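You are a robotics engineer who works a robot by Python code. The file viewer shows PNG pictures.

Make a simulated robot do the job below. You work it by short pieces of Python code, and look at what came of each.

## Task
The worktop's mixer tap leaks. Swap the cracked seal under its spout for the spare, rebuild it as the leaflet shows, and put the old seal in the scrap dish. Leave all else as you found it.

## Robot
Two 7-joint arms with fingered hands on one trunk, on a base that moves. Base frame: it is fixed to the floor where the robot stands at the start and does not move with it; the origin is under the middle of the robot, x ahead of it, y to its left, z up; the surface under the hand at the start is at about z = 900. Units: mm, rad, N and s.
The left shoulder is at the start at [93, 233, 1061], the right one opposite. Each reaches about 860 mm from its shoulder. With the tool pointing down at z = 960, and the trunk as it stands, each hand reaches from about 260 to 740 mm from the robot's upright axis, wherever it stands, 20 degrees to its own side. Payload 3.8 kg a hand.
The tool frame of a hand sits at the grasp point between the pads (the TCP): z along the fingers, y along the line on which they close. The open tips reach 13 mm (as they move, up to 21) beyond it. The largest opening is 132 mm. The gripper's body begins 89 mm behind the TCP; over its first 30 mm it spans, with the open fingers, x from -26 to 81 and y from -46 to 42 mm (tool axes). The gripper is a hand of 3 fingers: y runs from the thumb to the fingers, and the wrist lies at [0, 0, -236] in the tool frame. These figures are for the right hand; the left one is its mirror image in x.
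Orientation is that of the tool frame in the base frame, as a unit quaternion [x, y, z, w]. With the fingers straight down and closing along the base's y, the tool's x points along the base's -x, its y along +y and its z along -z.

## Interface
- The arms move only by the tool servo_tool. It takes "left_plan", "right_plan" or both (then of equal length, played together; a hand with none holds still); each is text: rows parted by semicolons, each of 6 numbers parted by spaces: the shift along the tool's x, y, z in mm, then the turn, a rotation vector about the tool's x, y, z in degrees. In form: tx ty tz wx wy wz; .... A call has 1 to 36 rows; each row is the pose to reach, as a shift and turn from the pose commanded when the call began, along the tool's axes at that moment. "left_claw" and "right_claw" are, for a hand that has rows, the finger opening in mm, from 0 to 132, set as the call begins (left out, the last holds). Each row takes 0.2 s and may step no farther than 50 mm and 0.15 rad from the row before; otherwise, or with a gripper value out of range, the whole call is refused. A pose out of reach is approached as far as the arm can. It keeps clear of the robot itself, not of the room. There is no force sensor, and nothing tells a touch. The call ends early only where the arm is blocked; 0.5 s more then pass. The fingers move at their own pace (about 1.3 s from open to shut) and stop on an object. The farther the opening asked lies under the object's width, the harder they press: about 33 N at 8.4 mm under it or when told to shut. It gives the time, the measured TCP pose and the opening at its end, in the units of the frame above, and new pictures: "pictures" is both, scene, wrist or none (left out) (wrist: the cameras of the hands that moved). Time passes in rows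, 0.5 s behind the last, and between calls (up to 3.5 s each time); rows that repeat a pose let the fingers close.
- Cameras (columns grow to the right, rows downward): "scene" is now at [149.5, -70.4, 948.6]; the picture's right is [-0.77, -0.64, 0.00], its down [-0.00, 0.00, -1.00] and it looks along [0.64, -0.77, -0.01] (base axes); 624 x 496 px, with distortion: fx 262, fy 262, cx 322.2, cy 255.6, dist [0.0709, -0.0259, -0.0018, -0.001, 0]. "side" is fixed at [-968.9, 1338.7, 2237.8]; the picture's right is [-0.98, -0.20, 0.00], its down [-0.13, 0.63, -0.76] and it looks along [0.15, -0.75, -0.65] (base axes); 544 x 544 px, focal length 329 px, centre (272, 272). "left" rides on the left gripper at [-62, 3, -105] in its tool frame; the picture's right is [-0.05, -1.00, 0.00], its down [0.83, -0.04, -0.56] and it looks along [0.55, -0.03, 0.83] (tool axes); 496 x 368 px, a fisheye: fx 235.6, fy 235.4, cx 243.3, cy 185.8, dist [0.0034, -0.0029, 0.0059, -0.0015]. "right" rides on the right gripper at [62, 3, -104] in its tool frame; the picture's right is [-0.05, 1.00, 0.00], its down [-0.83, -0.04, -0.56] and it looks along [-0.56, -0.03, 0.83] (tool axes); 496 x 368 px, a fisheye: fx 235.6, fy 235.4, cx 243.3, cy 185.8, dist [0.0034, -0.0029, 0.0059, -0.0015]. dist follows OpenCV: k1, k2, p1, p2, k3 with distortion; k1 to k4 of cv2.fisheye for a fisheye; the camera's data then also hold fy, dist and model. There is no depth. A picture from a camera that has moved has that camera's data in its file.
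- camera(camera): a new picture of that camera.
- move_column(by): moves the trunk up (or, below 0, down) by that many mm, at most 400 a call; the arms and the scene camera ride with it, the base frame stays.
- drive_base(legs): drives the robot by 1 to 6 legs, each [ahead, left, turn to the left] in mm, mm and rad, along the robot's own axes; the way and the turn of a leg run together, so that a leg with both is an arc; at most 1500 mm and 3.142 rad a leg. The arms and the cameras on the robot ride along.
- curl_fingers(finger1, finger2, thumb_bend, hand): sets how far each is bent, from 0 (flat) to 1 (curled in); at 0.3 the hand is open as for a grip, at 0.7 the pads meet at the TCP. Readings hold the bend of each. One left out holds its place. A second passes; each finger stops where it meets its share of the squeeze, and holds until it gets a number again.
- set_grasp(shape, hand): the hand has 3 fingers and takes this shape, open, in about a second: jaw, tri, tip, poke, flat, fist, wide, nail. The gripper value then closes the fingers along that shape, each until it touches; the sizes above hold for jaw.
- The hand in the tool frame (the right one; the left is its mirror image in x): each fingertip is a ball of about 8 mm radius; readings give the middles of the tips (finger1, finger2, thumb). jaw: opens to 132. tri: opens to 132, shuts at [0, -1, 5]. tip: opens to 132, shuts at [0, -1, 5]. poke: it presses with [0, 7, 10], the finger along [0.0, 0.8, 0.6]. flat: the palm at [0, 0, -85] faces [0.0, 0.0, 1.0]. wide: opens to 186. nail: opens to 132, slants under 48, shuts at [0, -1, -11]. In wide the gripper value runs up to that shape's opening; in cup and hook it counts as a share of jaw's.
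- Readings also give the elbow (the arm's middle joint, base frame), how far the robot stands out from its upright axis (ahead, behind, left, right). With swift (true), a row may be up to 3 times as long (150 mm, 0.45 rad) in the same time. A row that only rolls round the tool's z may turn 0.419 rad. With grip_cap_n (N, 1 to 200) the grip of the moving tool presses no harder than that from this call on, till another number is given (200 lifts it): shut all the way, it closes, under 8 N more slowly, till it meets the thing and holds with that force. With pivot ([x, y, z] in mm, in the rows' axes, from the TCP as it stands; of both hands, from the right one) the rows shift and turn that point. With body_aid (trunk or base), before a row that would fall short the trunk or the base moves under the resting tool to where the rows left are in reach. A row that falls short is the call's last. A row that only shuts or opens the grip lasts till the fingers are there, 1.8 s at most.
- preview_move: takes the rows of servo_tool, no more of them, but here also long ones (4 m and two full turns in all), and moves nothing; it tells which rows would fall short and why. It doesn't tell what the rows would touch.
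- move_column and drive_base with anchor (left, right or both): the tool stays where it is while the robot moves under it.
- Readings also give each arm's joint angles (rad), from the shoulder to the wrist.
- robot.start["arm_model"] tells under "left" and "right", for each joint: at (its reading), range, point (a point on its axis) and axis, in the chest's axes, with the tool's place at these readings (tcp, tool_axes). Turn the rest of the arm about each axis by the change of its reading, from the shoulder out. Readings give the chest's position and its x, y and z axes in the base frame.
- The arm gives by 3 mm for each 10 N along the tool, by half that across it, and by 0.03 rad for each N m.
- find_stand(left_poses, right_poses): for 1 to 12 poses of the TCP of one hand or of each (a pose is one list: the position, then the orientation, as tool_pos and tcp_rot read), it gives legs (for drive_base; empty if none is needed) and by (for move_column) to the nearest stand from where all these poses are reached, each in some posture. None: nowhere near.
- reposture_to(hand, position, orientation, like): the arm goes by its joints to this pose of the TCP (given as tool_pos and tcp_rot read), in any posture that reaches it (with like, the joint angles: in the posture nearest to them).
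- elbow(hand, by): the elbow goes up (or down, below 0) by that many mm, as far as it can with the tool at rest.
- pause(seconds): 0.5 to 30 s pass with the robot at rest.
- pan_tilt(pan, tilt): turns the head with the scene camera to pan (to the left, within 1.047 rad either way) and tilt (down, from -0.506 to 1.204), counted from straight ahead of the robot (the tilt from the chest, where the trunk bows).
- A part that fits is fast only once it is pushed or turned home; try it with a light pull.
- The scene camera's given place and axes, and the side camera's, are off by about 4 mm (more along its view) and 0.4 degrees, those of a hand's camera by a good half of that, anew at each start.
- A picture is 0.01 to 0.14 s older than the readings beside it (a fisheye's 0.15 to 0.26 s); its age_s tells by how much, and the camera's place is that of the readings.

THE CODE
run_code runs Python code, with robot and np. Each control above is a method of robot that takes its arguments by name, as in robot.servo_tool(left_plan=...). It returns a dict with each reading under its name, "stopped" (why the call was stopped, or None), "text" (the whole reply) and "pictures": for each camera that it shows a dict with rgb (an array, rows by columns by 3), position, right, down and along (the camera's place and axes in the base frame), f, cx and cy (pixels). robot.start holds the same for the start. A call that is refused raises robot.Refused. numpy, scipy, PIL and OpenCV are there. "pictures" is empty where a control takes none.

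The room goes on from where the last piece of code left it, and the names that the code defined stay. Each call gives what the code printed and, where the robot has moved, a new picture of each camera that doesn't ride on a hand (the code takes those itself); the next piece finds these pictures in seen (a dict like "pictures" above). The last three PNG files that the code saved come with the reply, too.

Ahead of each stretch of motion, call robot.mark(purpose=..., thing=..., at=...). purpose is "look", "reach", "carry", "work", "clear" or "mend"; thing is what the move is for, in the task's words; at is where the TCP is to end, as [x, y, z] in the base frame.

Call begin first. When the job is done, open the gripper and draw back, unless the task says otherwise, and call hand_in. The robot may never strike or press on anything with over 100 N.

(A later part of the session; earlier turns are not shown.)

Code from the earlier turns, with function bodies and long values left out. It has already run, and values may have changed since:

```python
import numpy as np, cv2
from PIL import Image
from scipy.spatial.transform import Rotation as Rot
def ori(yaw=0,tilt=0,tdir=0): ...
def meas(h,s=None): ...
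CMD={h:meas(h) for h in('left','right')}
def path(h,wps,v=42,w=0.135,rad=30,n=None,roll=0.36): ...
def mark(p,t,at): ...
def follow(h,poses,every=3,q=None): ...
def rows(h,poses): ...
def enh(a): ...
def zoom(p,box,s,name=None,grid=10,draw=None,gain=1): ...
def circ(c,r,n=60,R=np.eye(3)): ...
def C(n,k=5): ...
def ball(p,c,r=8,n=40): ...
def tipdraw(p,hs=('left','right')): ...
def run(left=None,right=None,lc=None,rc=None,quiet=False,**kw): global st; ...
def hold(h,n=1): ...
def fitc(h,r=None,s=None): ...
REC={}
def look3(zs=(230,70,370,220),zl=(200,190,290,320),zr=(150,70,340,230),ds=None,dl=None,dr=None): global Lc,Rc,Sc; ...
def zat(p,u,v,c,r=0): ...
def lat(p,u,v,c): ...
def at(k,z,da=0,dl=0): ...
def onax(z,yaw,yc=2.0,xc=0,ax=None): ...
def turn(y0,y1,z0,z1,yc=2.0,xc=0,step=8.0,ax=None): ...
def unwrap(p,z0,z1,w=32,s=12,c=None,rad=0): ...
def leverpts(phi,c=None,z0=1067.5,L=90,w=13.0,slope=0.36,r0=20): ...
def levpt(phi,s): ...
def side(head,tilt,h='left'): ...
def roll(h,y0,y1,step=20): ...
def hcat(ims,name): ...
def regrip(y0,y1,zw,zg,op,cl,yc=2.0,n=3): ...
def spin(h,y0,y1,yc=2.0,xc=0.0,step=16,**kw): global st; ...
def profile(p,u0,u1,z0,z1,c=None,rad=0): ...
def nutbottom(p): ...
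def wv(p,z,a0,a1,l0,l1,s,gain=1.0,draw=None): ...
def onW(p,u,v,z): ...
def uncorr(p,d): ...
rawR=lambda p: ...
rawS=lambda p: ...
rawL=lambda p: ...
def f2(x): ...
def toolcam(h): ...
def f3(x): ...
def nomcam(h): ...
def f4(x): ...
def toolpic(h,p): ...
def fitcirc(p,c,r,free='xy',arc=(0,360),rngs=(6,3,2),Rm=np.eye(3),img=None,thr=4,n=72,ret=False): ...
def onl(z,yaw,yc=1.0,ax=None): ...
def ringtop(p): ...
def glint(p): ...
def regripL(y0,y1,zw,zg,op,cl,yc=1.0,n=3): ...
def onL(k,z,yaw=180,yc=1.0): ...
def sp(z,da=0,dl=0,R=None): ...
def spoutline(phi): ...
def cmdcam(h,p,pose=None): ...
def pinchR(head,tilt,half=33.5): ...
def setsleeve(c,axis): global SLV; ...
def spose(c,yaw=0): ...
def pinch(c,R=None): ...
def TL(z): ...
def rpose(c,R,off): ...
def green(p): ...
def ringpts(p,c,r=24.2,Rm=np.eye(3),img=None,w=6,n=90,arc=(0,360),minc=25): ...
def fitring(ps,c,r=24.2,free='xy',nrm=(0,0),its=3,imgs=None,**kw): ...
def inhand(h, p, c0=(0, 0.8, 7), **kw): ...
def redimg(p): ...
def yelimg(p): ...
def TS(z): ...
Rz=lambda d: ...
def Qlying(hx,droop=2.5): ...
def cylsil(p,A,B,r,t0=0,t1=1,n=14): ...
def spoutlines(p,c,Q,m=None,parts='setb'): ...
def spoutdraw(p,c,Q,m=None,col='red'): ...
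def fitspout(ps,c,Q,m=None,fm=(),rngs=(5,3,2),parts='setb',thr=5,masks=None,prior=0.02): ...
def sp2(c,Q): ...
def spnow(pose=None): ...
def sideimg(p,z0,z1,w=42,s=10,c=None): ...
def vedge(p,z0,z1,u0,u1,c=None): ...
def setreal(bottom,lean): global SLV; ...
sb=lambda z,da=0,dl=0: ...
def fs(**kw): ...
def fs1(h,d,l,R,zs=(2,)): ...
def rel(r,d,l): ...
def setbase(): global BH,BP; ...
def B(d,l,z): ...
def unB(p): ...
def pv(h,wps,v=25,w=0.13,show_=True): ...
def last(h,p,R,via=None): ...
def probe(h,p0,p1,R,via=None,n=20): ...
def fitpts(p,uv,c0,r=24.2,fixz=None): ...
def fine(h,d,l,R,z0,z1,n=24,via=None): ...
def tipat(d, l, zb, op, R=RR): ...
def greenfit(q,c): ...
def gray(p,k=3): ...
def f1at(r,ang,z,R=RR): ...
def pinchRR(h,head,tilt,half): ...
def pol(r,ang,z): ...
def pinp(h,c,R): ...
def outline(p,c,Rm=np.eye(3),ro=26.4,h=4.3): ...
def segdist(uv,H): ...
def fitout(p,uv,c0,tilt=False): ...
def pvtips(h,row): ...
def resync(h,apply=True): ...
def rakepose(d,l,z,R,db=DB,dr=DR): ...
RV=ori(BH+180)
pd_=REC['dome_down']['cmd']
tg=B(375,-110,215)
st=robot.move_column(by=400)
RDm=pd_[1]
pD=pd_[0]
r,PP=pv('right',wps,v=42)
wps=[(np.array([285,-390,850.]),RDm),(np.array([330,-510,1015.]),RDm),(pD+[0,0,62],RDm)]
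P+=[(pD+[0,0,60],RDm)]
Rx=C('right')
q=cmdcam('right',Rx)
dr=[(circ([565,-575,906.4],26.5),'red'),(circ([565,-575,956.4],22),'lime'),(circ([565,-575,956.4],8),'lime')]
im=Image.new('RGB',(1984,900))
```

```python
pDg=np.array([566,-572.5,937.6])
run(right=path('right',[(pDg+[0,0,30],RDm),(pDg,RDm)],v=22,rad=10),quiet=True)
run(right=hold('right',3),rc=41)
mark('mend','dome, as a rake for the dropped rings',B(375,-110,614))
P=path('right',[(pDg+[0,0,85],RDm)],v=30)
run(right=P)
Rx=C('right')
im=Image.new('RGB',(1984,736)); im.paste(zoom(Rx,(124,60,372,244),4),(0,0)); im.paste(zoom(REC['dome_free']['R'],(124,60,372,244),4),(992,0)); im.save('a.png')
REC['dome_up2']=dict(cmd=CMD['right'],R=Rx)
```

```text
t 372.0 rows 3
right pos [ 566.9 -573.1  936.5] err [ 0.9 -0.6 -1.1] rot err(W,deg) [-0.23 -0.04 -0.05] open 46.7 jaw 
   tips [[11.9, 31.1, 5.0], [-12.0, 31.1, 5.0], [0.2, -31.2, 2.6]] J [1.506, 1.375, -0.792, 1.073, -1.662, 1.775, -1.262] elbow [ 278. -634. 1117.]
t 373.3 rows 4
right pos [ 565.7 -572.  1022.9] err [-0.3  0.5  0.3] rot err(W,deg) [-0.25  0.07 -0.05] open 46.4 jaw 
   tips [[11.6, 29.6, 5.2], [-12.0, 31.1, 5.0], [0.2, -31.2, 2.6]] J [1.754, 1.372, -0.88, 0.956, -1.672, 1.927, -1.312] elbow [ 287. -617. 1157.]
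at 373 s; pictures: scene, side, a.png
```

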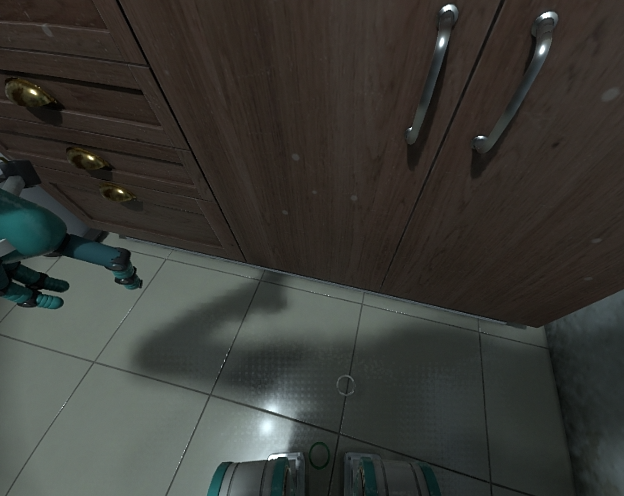

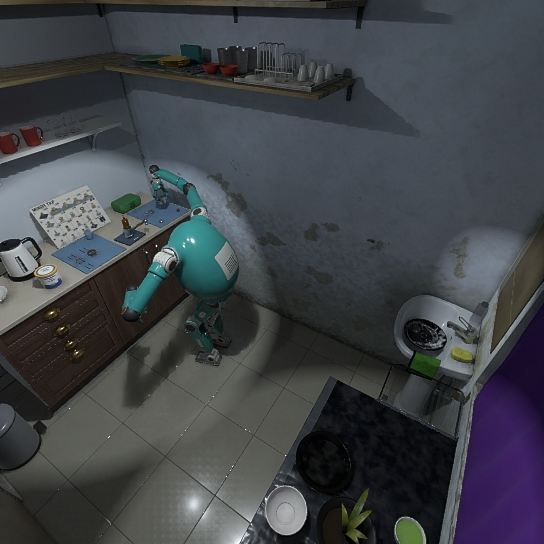

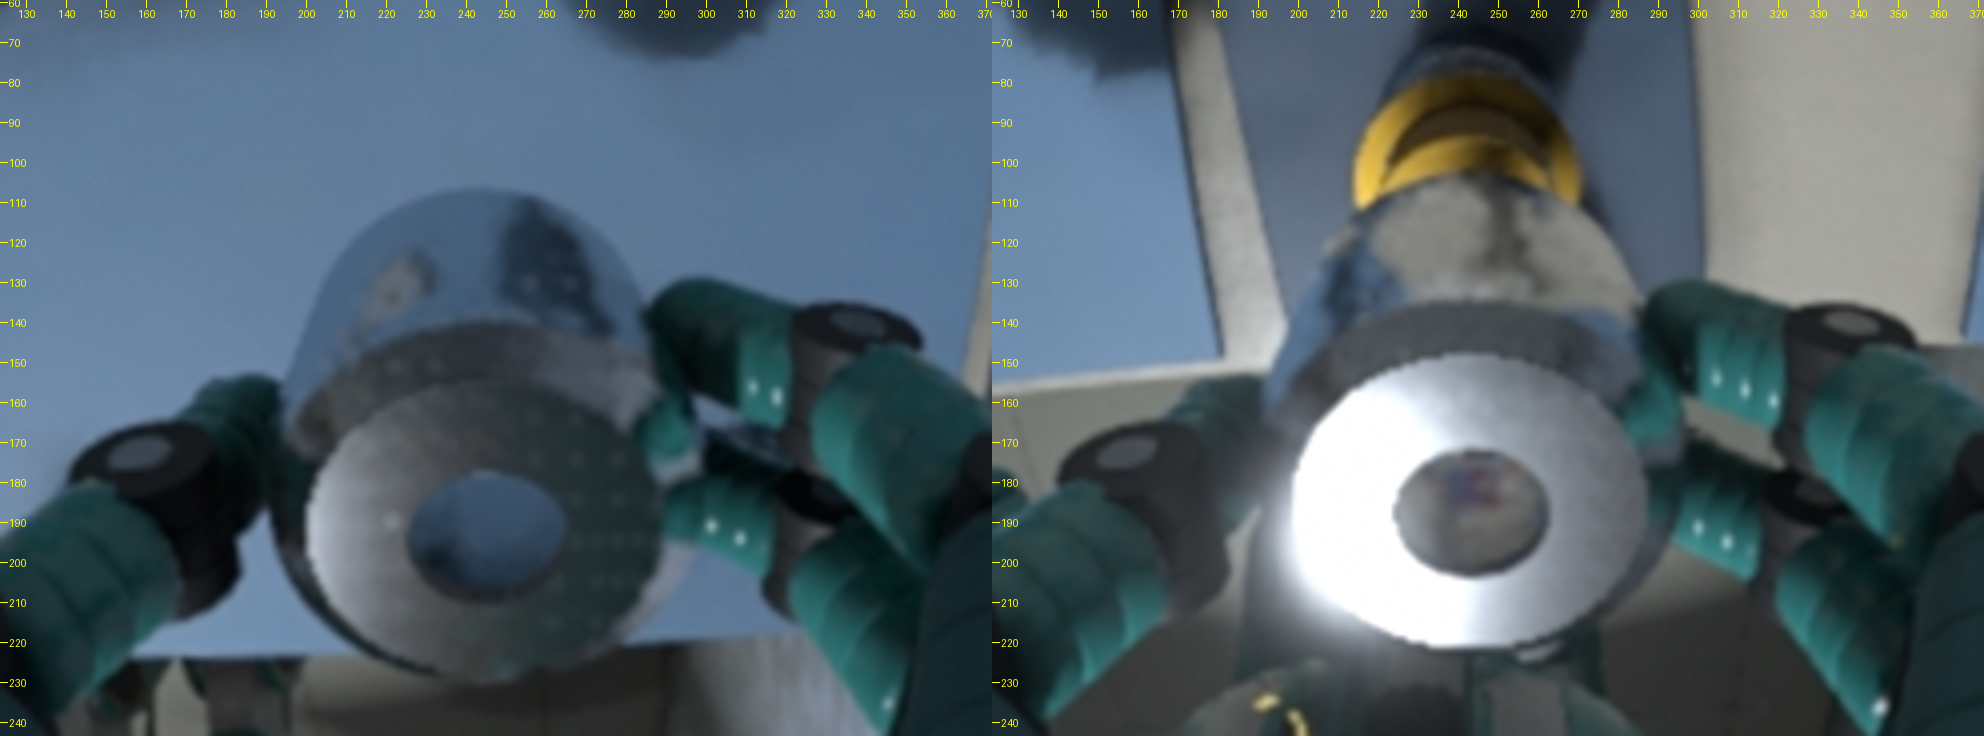

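```python
P=path('right',[(np.array([330,-510,1015.]),RDm),(np.array([285,-390,850.]),RDm),(B(375,-110,617),RV)],v=46,rad=70)
r=robot.preview_move(right_plan=rows('right',P)); print(r['text'])
assert r['text'].startswith('every row')
run(right=P)
st=robot.move_column(by=-400); print(st['text'])
for h in('left','right'): CMD[h]=meas(h); resync(h)
```

```text
every row is in reach
right fingertips at the last pose, as now bent (base frame): [[192.0, -350.0, 612.0], [168.0, -349.0, 612.0], [187.0, -288.0, 614.0]]
t 377.2 rows 17
right pos [ 284.2 -234.9  618.2] err [1.4 0.3 1.2] rot err(W,deg) [-0.18 -0.18 -0.17] open 45.7 jaw 
   tips [[11.6, 29.6, 5.2], [-12.0, 31.1, 5.0], [1.0, -32.8, 3.9]] J [1.215, 0.796, -1.342, 1.887, -2.192, 1.346, -0.155] elbow [ 292. -523.  941.]
t: 382.6
left_tool_pos: [160.7, 84.7, 215.1]
left_tcp_rot: [-0.038, 0.999, 0.0, -0.002]
left_opening: 69.3
left_shape: jaw
left_bend: [0.49, 0.49, 0.49]
left_fingertips: [[-11.3, 42.8, 4.5], [11.7, 42.4, 5.0], [0.5, -44.0, 4.2]]
left_joint angles: [0.51, 1.244, -0.531, 2.346, -2.499, 1.316, -0.297]
left_elbow: [40.6, 341.1, 550.0]
right_tool_pos: [184.5, -320.1, 217.1]
right_tcp_rot: [0.999, -0.051, 0.001, 0.001]
right_opening: 45.7
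right_shape: jaw
right_bend: [0.57, 0.56, 0.56]
right_fingertips: [[11.6, 29.6, 5.2], [-12.0, 31.1, 5.0], [1.0, -32.8, 3.9]]
right_joint angles: [1.276, 0.885, -1.138, 2.169, -2.449, 1.574, -0.07]
right_elbow: [112.2, -612.8, 476.3]
trunk travel left (down, up): [-3.0, 478.0]
robot x, y, heading: [-179.0, -172.3, -0.099]
stands out: [465.0, 295.0, 604.0, 471.0]
chest position: [-52.1, -184.1, 713.5]
chest axes: [[0.6705, -0.0649, -0.739], [0.0964, 0.9953, 0.0], [0.7356, -0.0712, 0.6737]]
head pan, tilt: [-0.002, 1.0]
left 14 resid 0.41 dp [-0.33  0.08 -1.01] drot [-0.03 -0.   -0.02]
right 14 resid 0.53 dp [-1.37 -0.03 -0.05] drot [0.13 0.12 0.17]
at 383 s; pictures: scene, side
```

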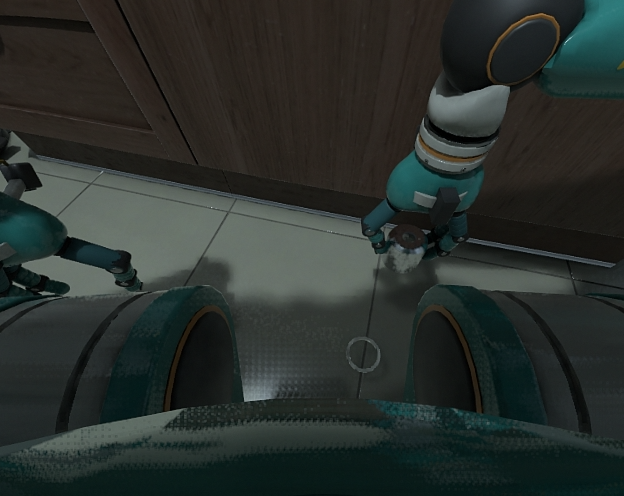

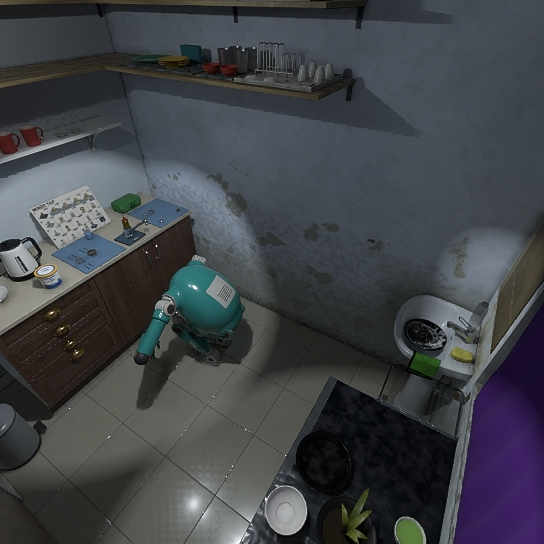

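```python
setbase()
Rx=C('right'); I0=(np.zeros(3),np.eye(3))
def domedraw(v):
    Q_=Rot.from_rotvec(np.radians([v[3],v[4],0])).as_matrix(); c=np.array(v[:3])   # c = centre of the bottom
    return [(circ(c,26.5,90,Q_),'red'),(circ(c-Q_[:,2]*50,19.9,90,Q_),'lime'),(circ(c-Q_[:,2]*50,8.8,40,Q_),'lime'),(circ(c-Q_[:,2]*43.5,26.5,90,Q_),'cyan')]
v0=[-1.5,-1,30,0,0]
im=Image.new('RGB',(1920,1120))
im.paste(zoom(cmdcam('right',Rx,I0),(184,96,304,236),8,draw=domedraw(v0),gain=2.5),(0,0))
im.paste(zoom(cmdcam('right',REC['dome_up2']['R'],I0),(184,96,304,236),8,draw=domedraw(v0)),(960,0)); im.save('a.png')
```

```text
at 383 s; pictures: a.png
```

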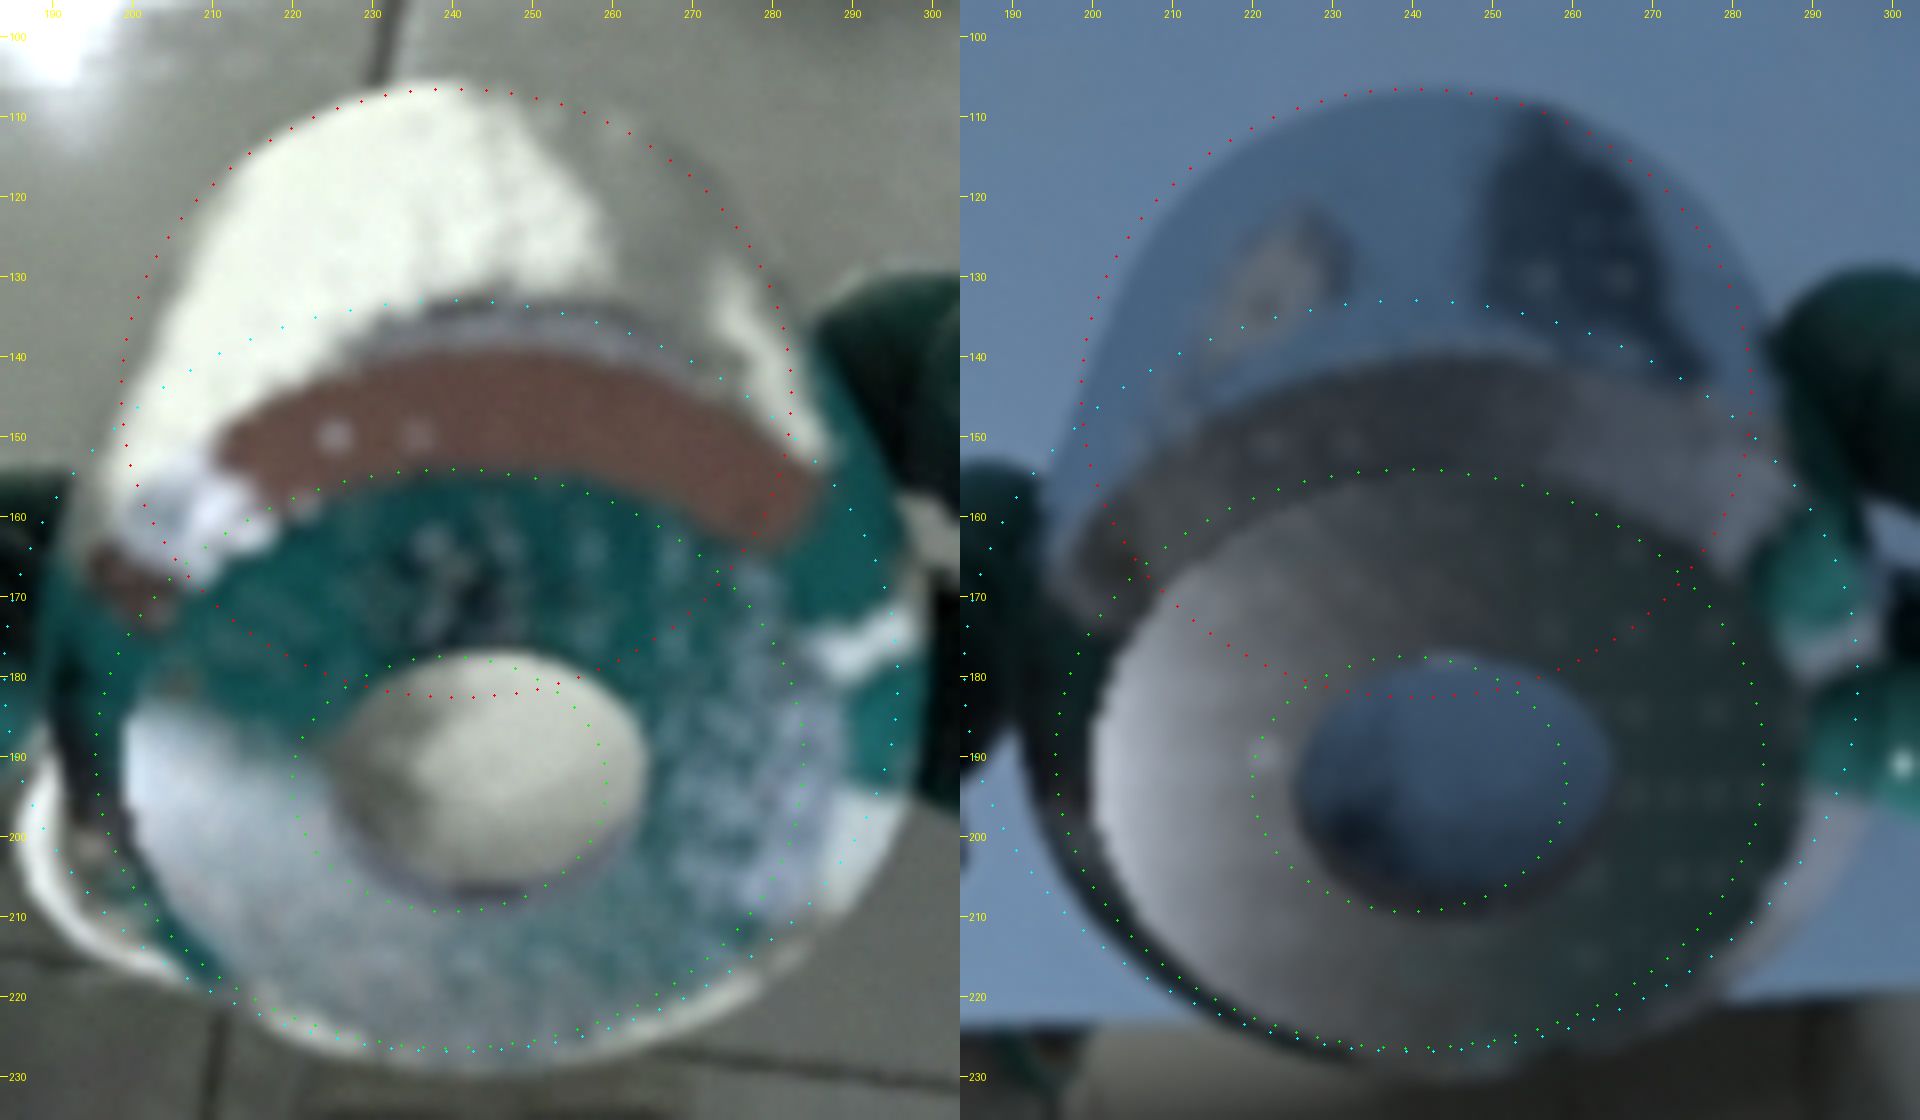

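```python
DC=np.array([-1.5,1.0,30.0])     # centre of the dome's bottom in the tool frame
def rake(d,l,z,R):
    dn=np.array([0,0,-1.]); e=dn-R[:,2]*(dn@R[:,2]); e/=np.linalg.norm(e)
    return (B(d,l,z)-R@DC-e*26.5,R)
def rimlow(pose):
    p,R=pose; dn=np.array([0,0,-1.]); e=dn-R[:,2]*(dn@R[:,2]); e/=np.linalg.norm(e); return unB(p+R@DC+e*26.5)
for tilt in (45,48,50):
    RK_=ori(BH+180,tilt,BH+180)
    wps=[rake(255,-10,135,ori(BH+180,35,BH+180)),rake(170,8,118,RK_),rake(106,13,107,RK_),rake(106,13,89.5,RK_),rake(200,13,89.5,RK_),rake(295,13,89.5,RK_)]
    r,PP=pv('right',wps,v=30); print(tilt,r['text'].split('\n')[0], 'max wrist a',max((p-R[:,2]*236)[0] for p,R in PP))
    print('  limit', probe('right',rake(170,10,100,RK_)[0],rake(70,14,89.5,RK_)[0],RK_,via=wps[:1],n=24))
```

```text
45 every row is in reach max wrist a 338.75131410048135
  limit ([97.0, 14.0, 131.0], "the arm would meet the robot's bod", '0.0')
48 every row is in reach max wrist a 348.94349148869634
  limit ([94.0, 14.0, 130.0], "the arm would meet the robot's bod", '0.0')
50 every row is in reach max wrist a 355.4733901540071
  limit ([93.0, 14.0, 130.0], "the arm would meet the robot's bod", '0.0')
at 383 s; pictures: scene, side
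```

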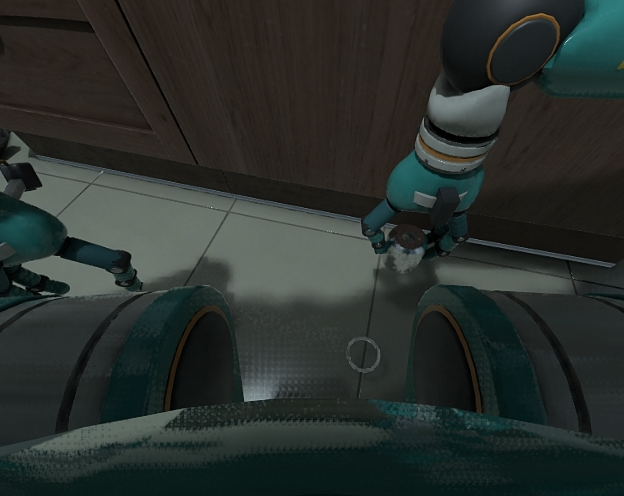

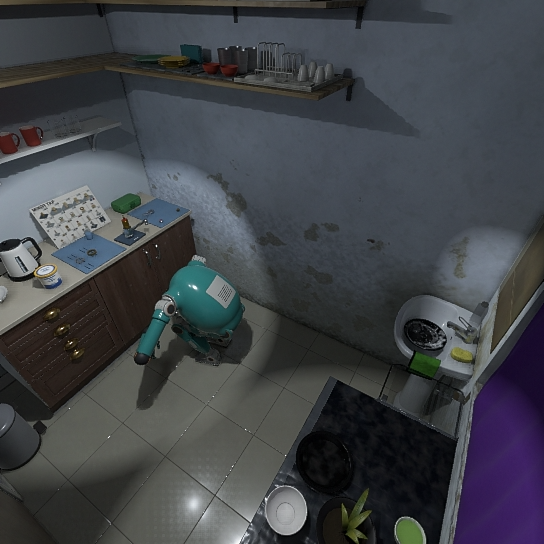

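```python
RK_=ori(BH+180,46,BH+180)
wps=[rake(255,-10,135,ori(BH+180,35,BH+180)),rake(170,8,118,RK_),rake(108,12,107,RK_)]
P=path('right',wps,v=34,w=0.12,rad=35); P+=[rake(108,12,105.5,RK_)]
r=robot.preview_move(right_plan=rows('right',P)); print(r['text']); assert r['text'].startswith('every row')
mark('mend','green ring',P[-1][0])
run(right=P)
print(rimlow(meas('right')))
Rx=C('right'); q=cmdcam('right',Rx)
try: print(greenfit(q,B(102,13,90.5)))
except Exception as e: print(e)
dr=[(circ(B(102,13,92.6),24.2),'red'),(circ(B(102,13,92.6),20.5),'red')]
im=Image.new('RGB',(1984,900)); im.paste(zoom(q,(0,0,496,368),2,grid=50,gain=1.8),(0,0)); im.paste(zoom(q,(185,40,309,152),8,draw=dr,gain=2.5),(992,0)); im.save('a.png')
```

```text
every row is in reach
right fingertips at the last pose, as now bent (base frame): [[-64.0, -200.0, 132.0], [-81.0, -200.0, 149.0], [-65.0, -138.0, 141.0]]
t 385.2 rows 12
right pos [  -3.5 -181.6  144.1] err [-0.8  1.1 -0.2] rot err(W,deg) [-0.3  -0.15  0.21] open 45.7 jaw 
   tips [[11.6, 29.6, 5.2], [-12.0, 31.1, 5.0], [1.0, -32.8, 3.9]] J [1.082, 0.363, -1.279, 1.604, -2.047, 1.518, -0.155] elbow [ 203. -422.  382.]
[107.569  13.287 105.277]
(array([105. ,  13.1,  89. ]), ([89], 0.31))
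at 385 s; pictures: scene, side, a.png
```

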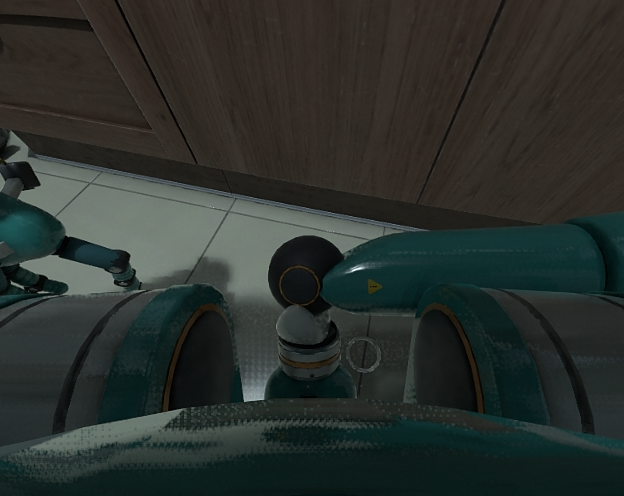

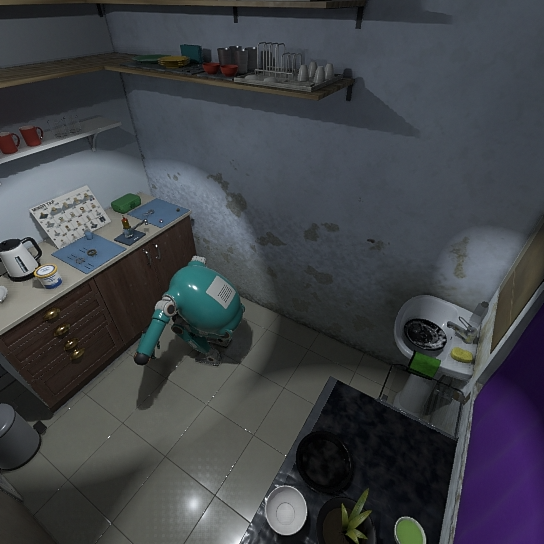

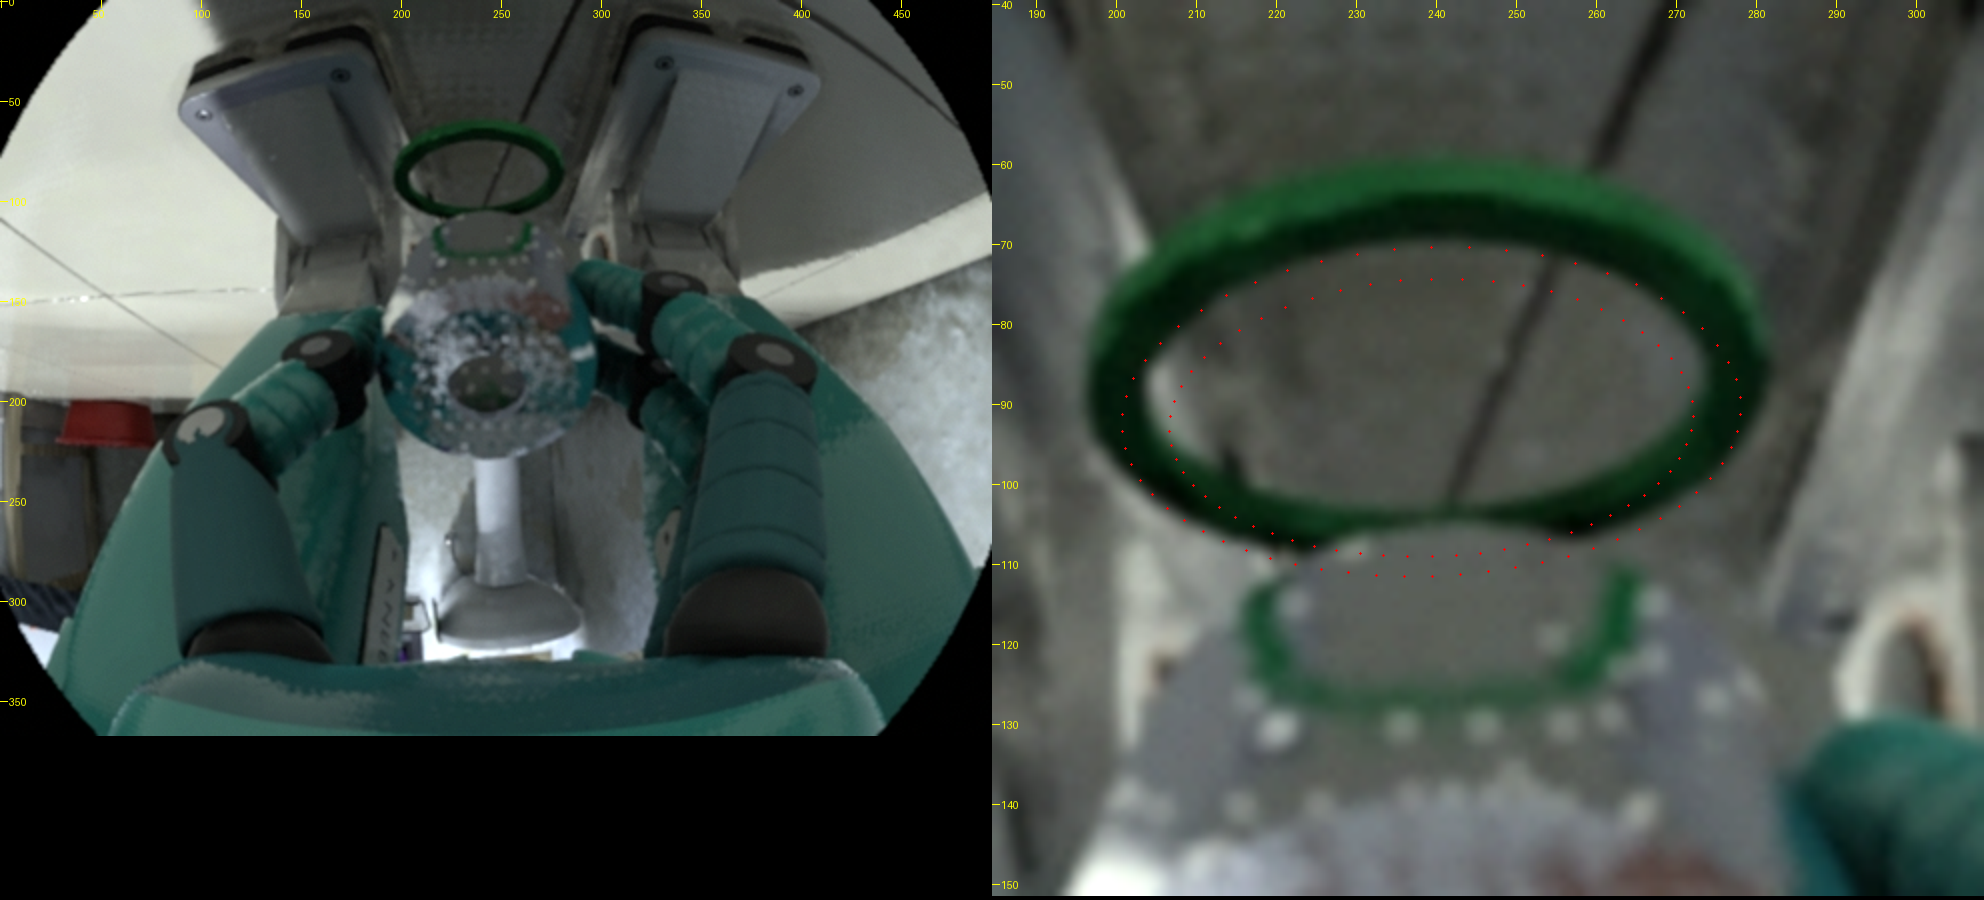

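```python
rf=fitring(q,B(104,13,89.5),free='xyz',w=7,minc=12,imgs=[np.clip(green(q),0,255)]); print(rf)
cg=np.array([rf[0]['x'],rf[0]['y'],rf[0]['z']]); print(unB(cg))
```

```text
({'x': -9.7, 'y': -184.57, 'z': 88.9, 'r': 24.2, 'p': 0.0, 'q': 0.0}, [88], 0.29)
[104.974  13.05   88.9  ]
at 385 s; pictures: none, as the robot has not moved
```

```python
zr=88.6
P=[rake(107.5,12,98,RK_),rake(107.5,12,92,RK_),rake(109,12,zr+0.3,RK_),rake(115,12,zr,RK_)]
P+=[rake(d,12.5,zr,RK_) for d in (124,137,153,171,190,209,227,241,249,250)]
r=robot.preview_move(right_plan=rows('right',P)); print(r['text']); assert r['text'].startswith('every row')
run(right=P)
print(rimlow(meas('right')))
Rx=C('right'); q=cmdcam('right',Rx); Sx=C('scene')
im=Image.new('RGB',(1984,900)); im.paste(zoom(Sx,(260,280,384,392),8,gain=1.8),(0,0)); im.paste(zoom(q,(185,60,309,172),8,gain=2.5),(992,0)); im.save('a.png')
```

```text
every row is in reach
right fingertips at the last pose, as now bent (base frame): [[77.0, -214.0, 115.0], [61.0, -213.0, 132.0], [76.0, -151.0, 124.0]]
t 388.3 rows 14
right pos [ 133.5 -145.9  128.4] err [-1.   0.5  1. ] rot err(W,deg) [-0.25  0.4   0.12] open 46.0 jaw 
   tips [[11.6, 29.6, 5.2], [-12.0, 29.4, 5.2], [1.0, -32.8, 3.9]] J [1.307, 0.328, -1.155, 1.243, -1.854, 1.576, -0.449] elbow [ 266. -375.  409.]
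[248.819  13.194  89.614]
at 388 s; pictures: scene, side, a.png
```

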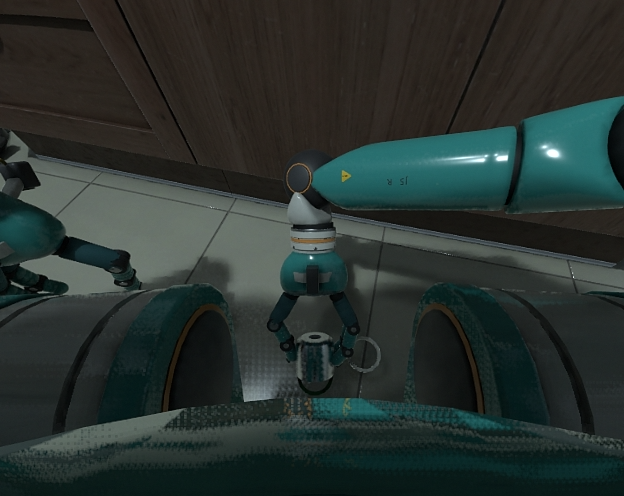

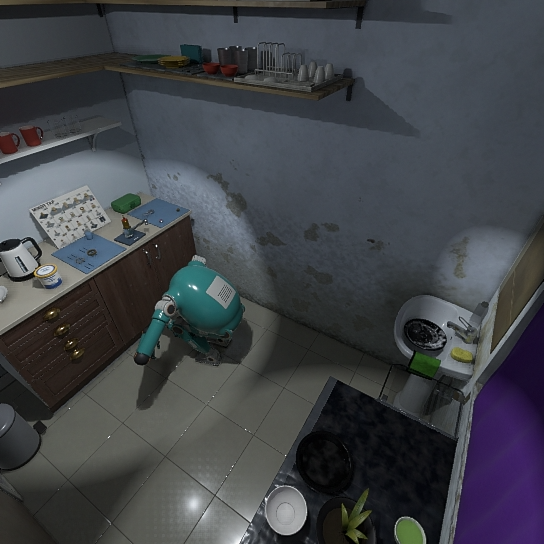

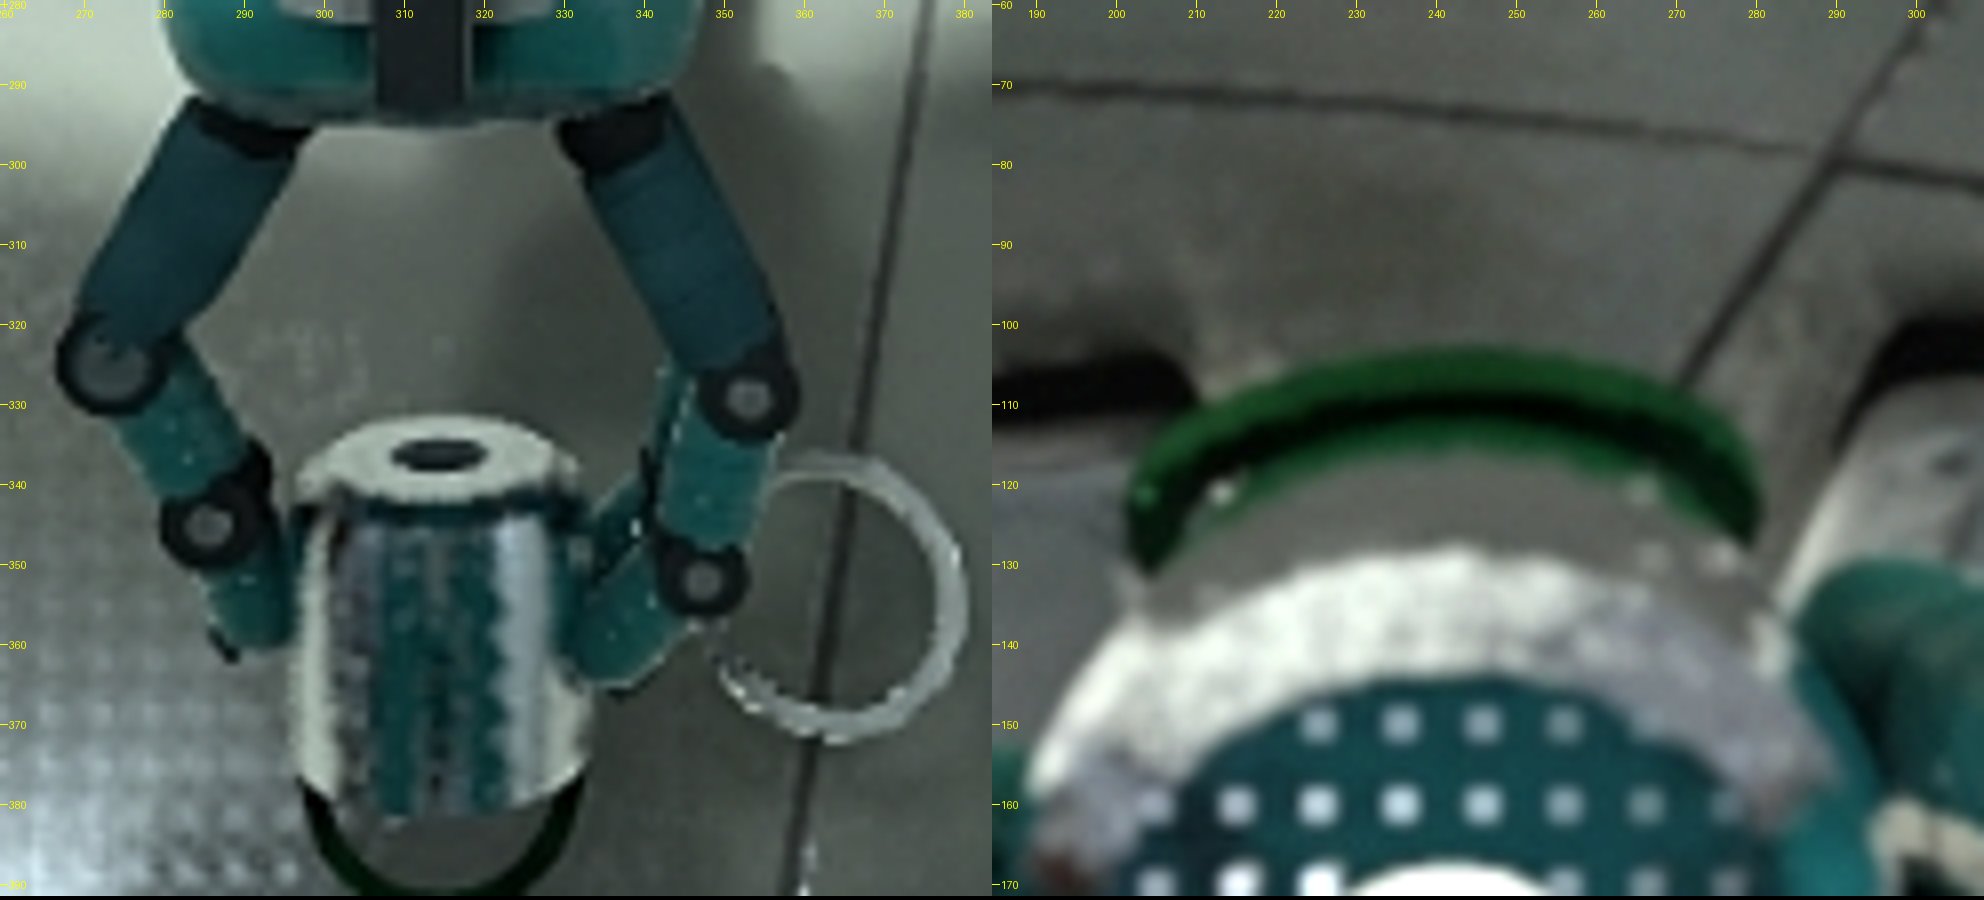

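```python
def domefit(Rimg,v,show_=None,gain=2.5):
    qq=cmdcam('right',Rimg,I0); v=np.array(v,float)
    c=np.array(v[:3]); Q_=Rot.from_rotvec(np.radians([v[3],v[4],0])).as_matrix(); top=c-Q_[:,2]*50
    o=[fitcirc(qq,top,r_,free='xyz',Rm=Q_,thr=3) for r_ in (8.8,19.9)]
    return o
def domev(ang,piv=(-1.5,1.0,4.5),db=25.5):
    Q_=Rot.from_euler('y',ang,degrees=True).as_matrix(); c=np.array(piv)+Q_[:,2]*db; return [*c,0,ang]
im=Image.new('RGB',(1920,1120))
for i,a_ in enumerate((-10,-14)):
    im.paste(zoom(cmdcam('right',Rx,I0),(184,96,304,236),8,draw=domedraw(domev(a_)),gain=2.0),(960*i,0))
im.save('a.png'); print(domefit(Rx,domev(-12)))
print(greenfit(q,B(232,13,89)))
```

```text
[(array([  3.36,   0.4 , -21.57]), 8.8, 46, 0.21), (array([  1.68,   0.12, -19.3 ]), 19.9, 51, 0.48)]
(array([234.8,  13.4,  93.1]), ([38], 0.11))
at 388 s; pictures: a.png
```

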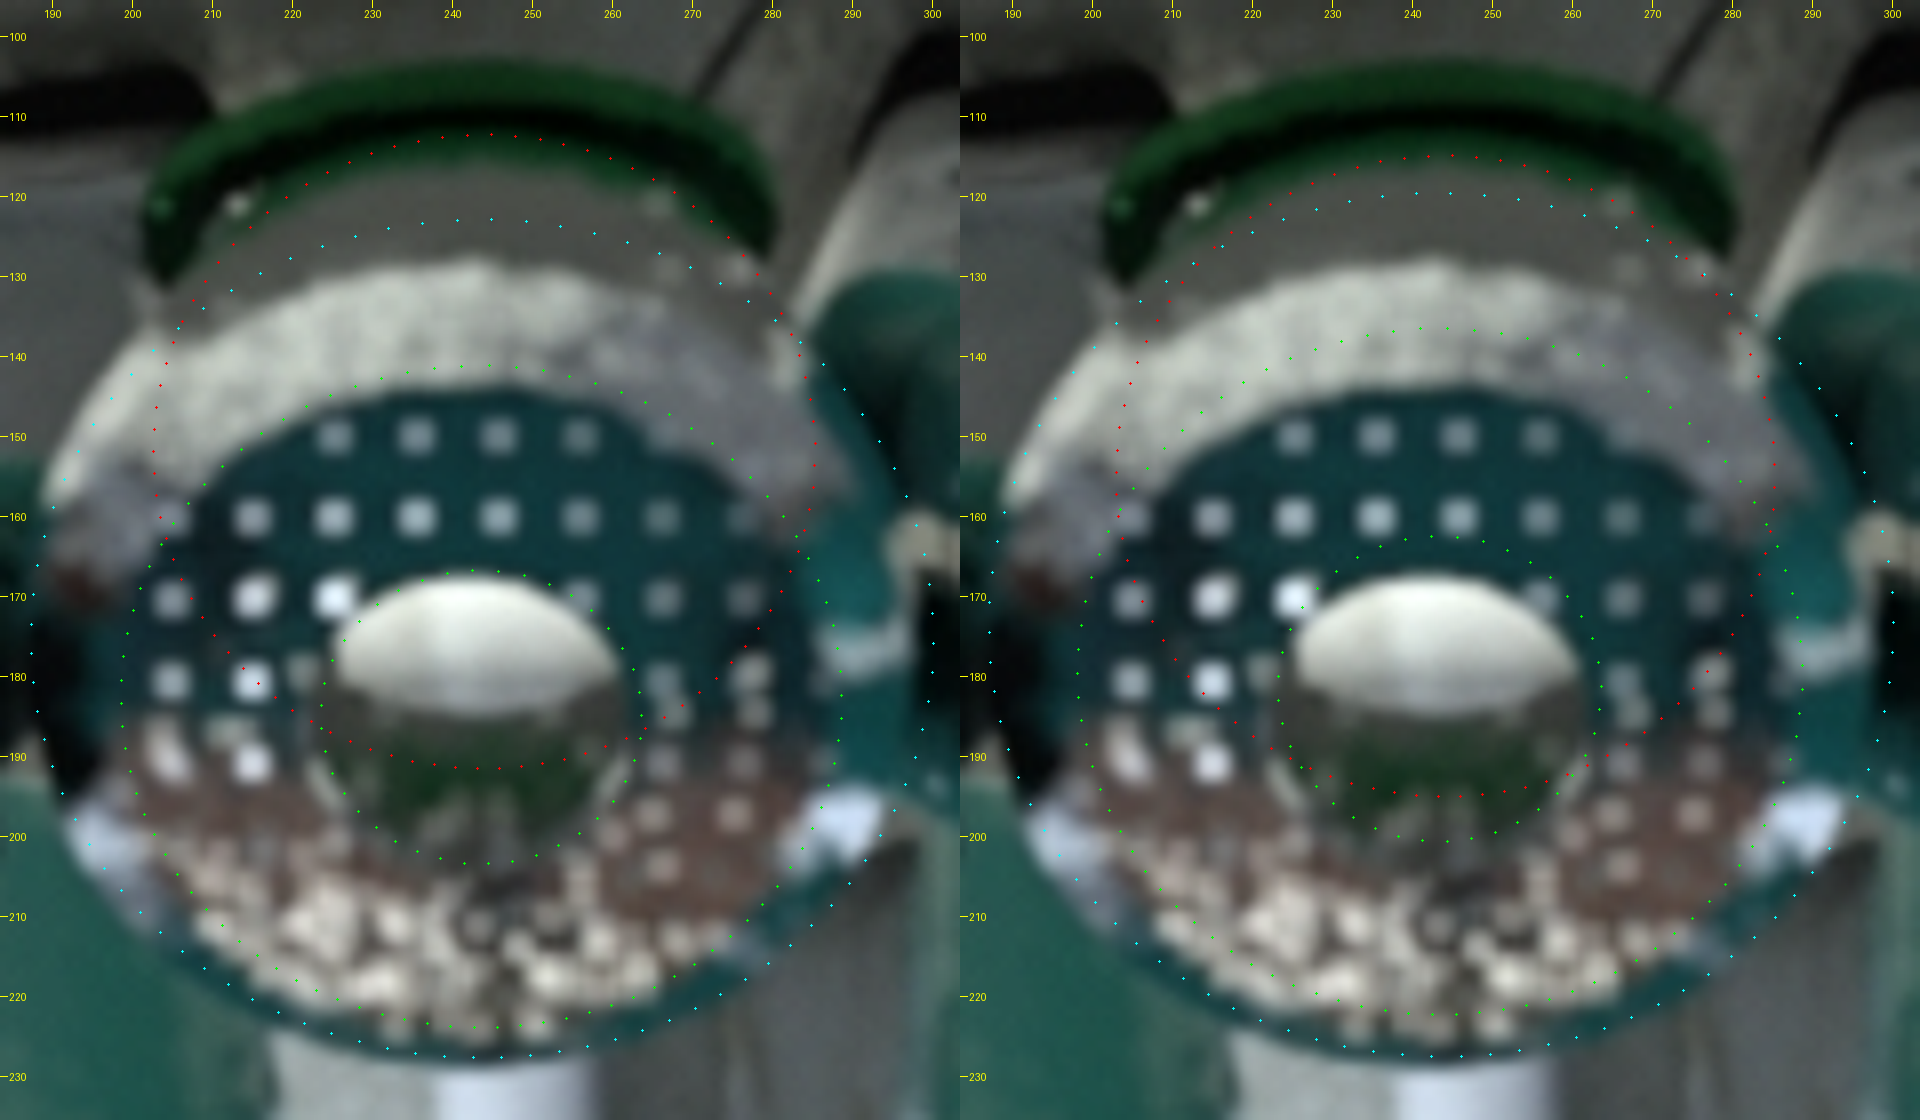

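```python
RIM=np.array([20.7,1.0,33.8])
def rk(d,l,z,R): return (B(d,l,z)-R@RIM,R)
print(unB(CMD['right'][0]+RK_@RIM))
P=[rk(*x,RK_) for x in [(250,13,90.1),(259,14,90.1),(268,15,90.1),(277,16,90.1),(285,17,89.8),(292,18,86),(299,19,81),(306,20,77),(313,21,75),(320,22,78),(324,22,90),(324,22,104)]]
r=robot.preview_move(right_plan=rows('right',P)); print(r['text']); print('wrist a',max((p-R[:,2]*236)[0] for p,R in P)); assert r['text'].startswith('every row')
run(right=P)
Rx=C('right'); q=cmdcam('right',Rx); Sx=C('scene')
im=Image.new('RGB',(1984,900)); im.paste(zoom(Sx,(190,180,438,404),4,gain=1.8),(0,0)); im.paste(zoom(q,(0,0,496,368),2,gain=2,grid=50),(992,0)); im.save('a.png')
```

```text
[244.279  12.5    89.053]
every row is in reach
right fingertips at the last pose, as now bent (base frame): [[158.0, -212.0, 130.0], [141.0, -211.0, 147.0], [156.0, -150.0, 139.0]]
wrist a 373.5104034037614
t 391.2 rows 12
right pos [ 209.3 -116.   143.1] err [-0.   1.   0.7] rot err(W,deg) [-0.19 -0.12  0.16] open 46.0 jaw 
   tips [[11.6, 29.6, 5.2], [-12.0, 29.4, 5.2], [1.0, -32.8, 3.9]] J [1.452, 0.258, -1.075, 0.991, -1.812, 1.651, -0.597] elbow [ 288. -330.  433.]
at 391 s; pictures: scene, side, a.png
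```

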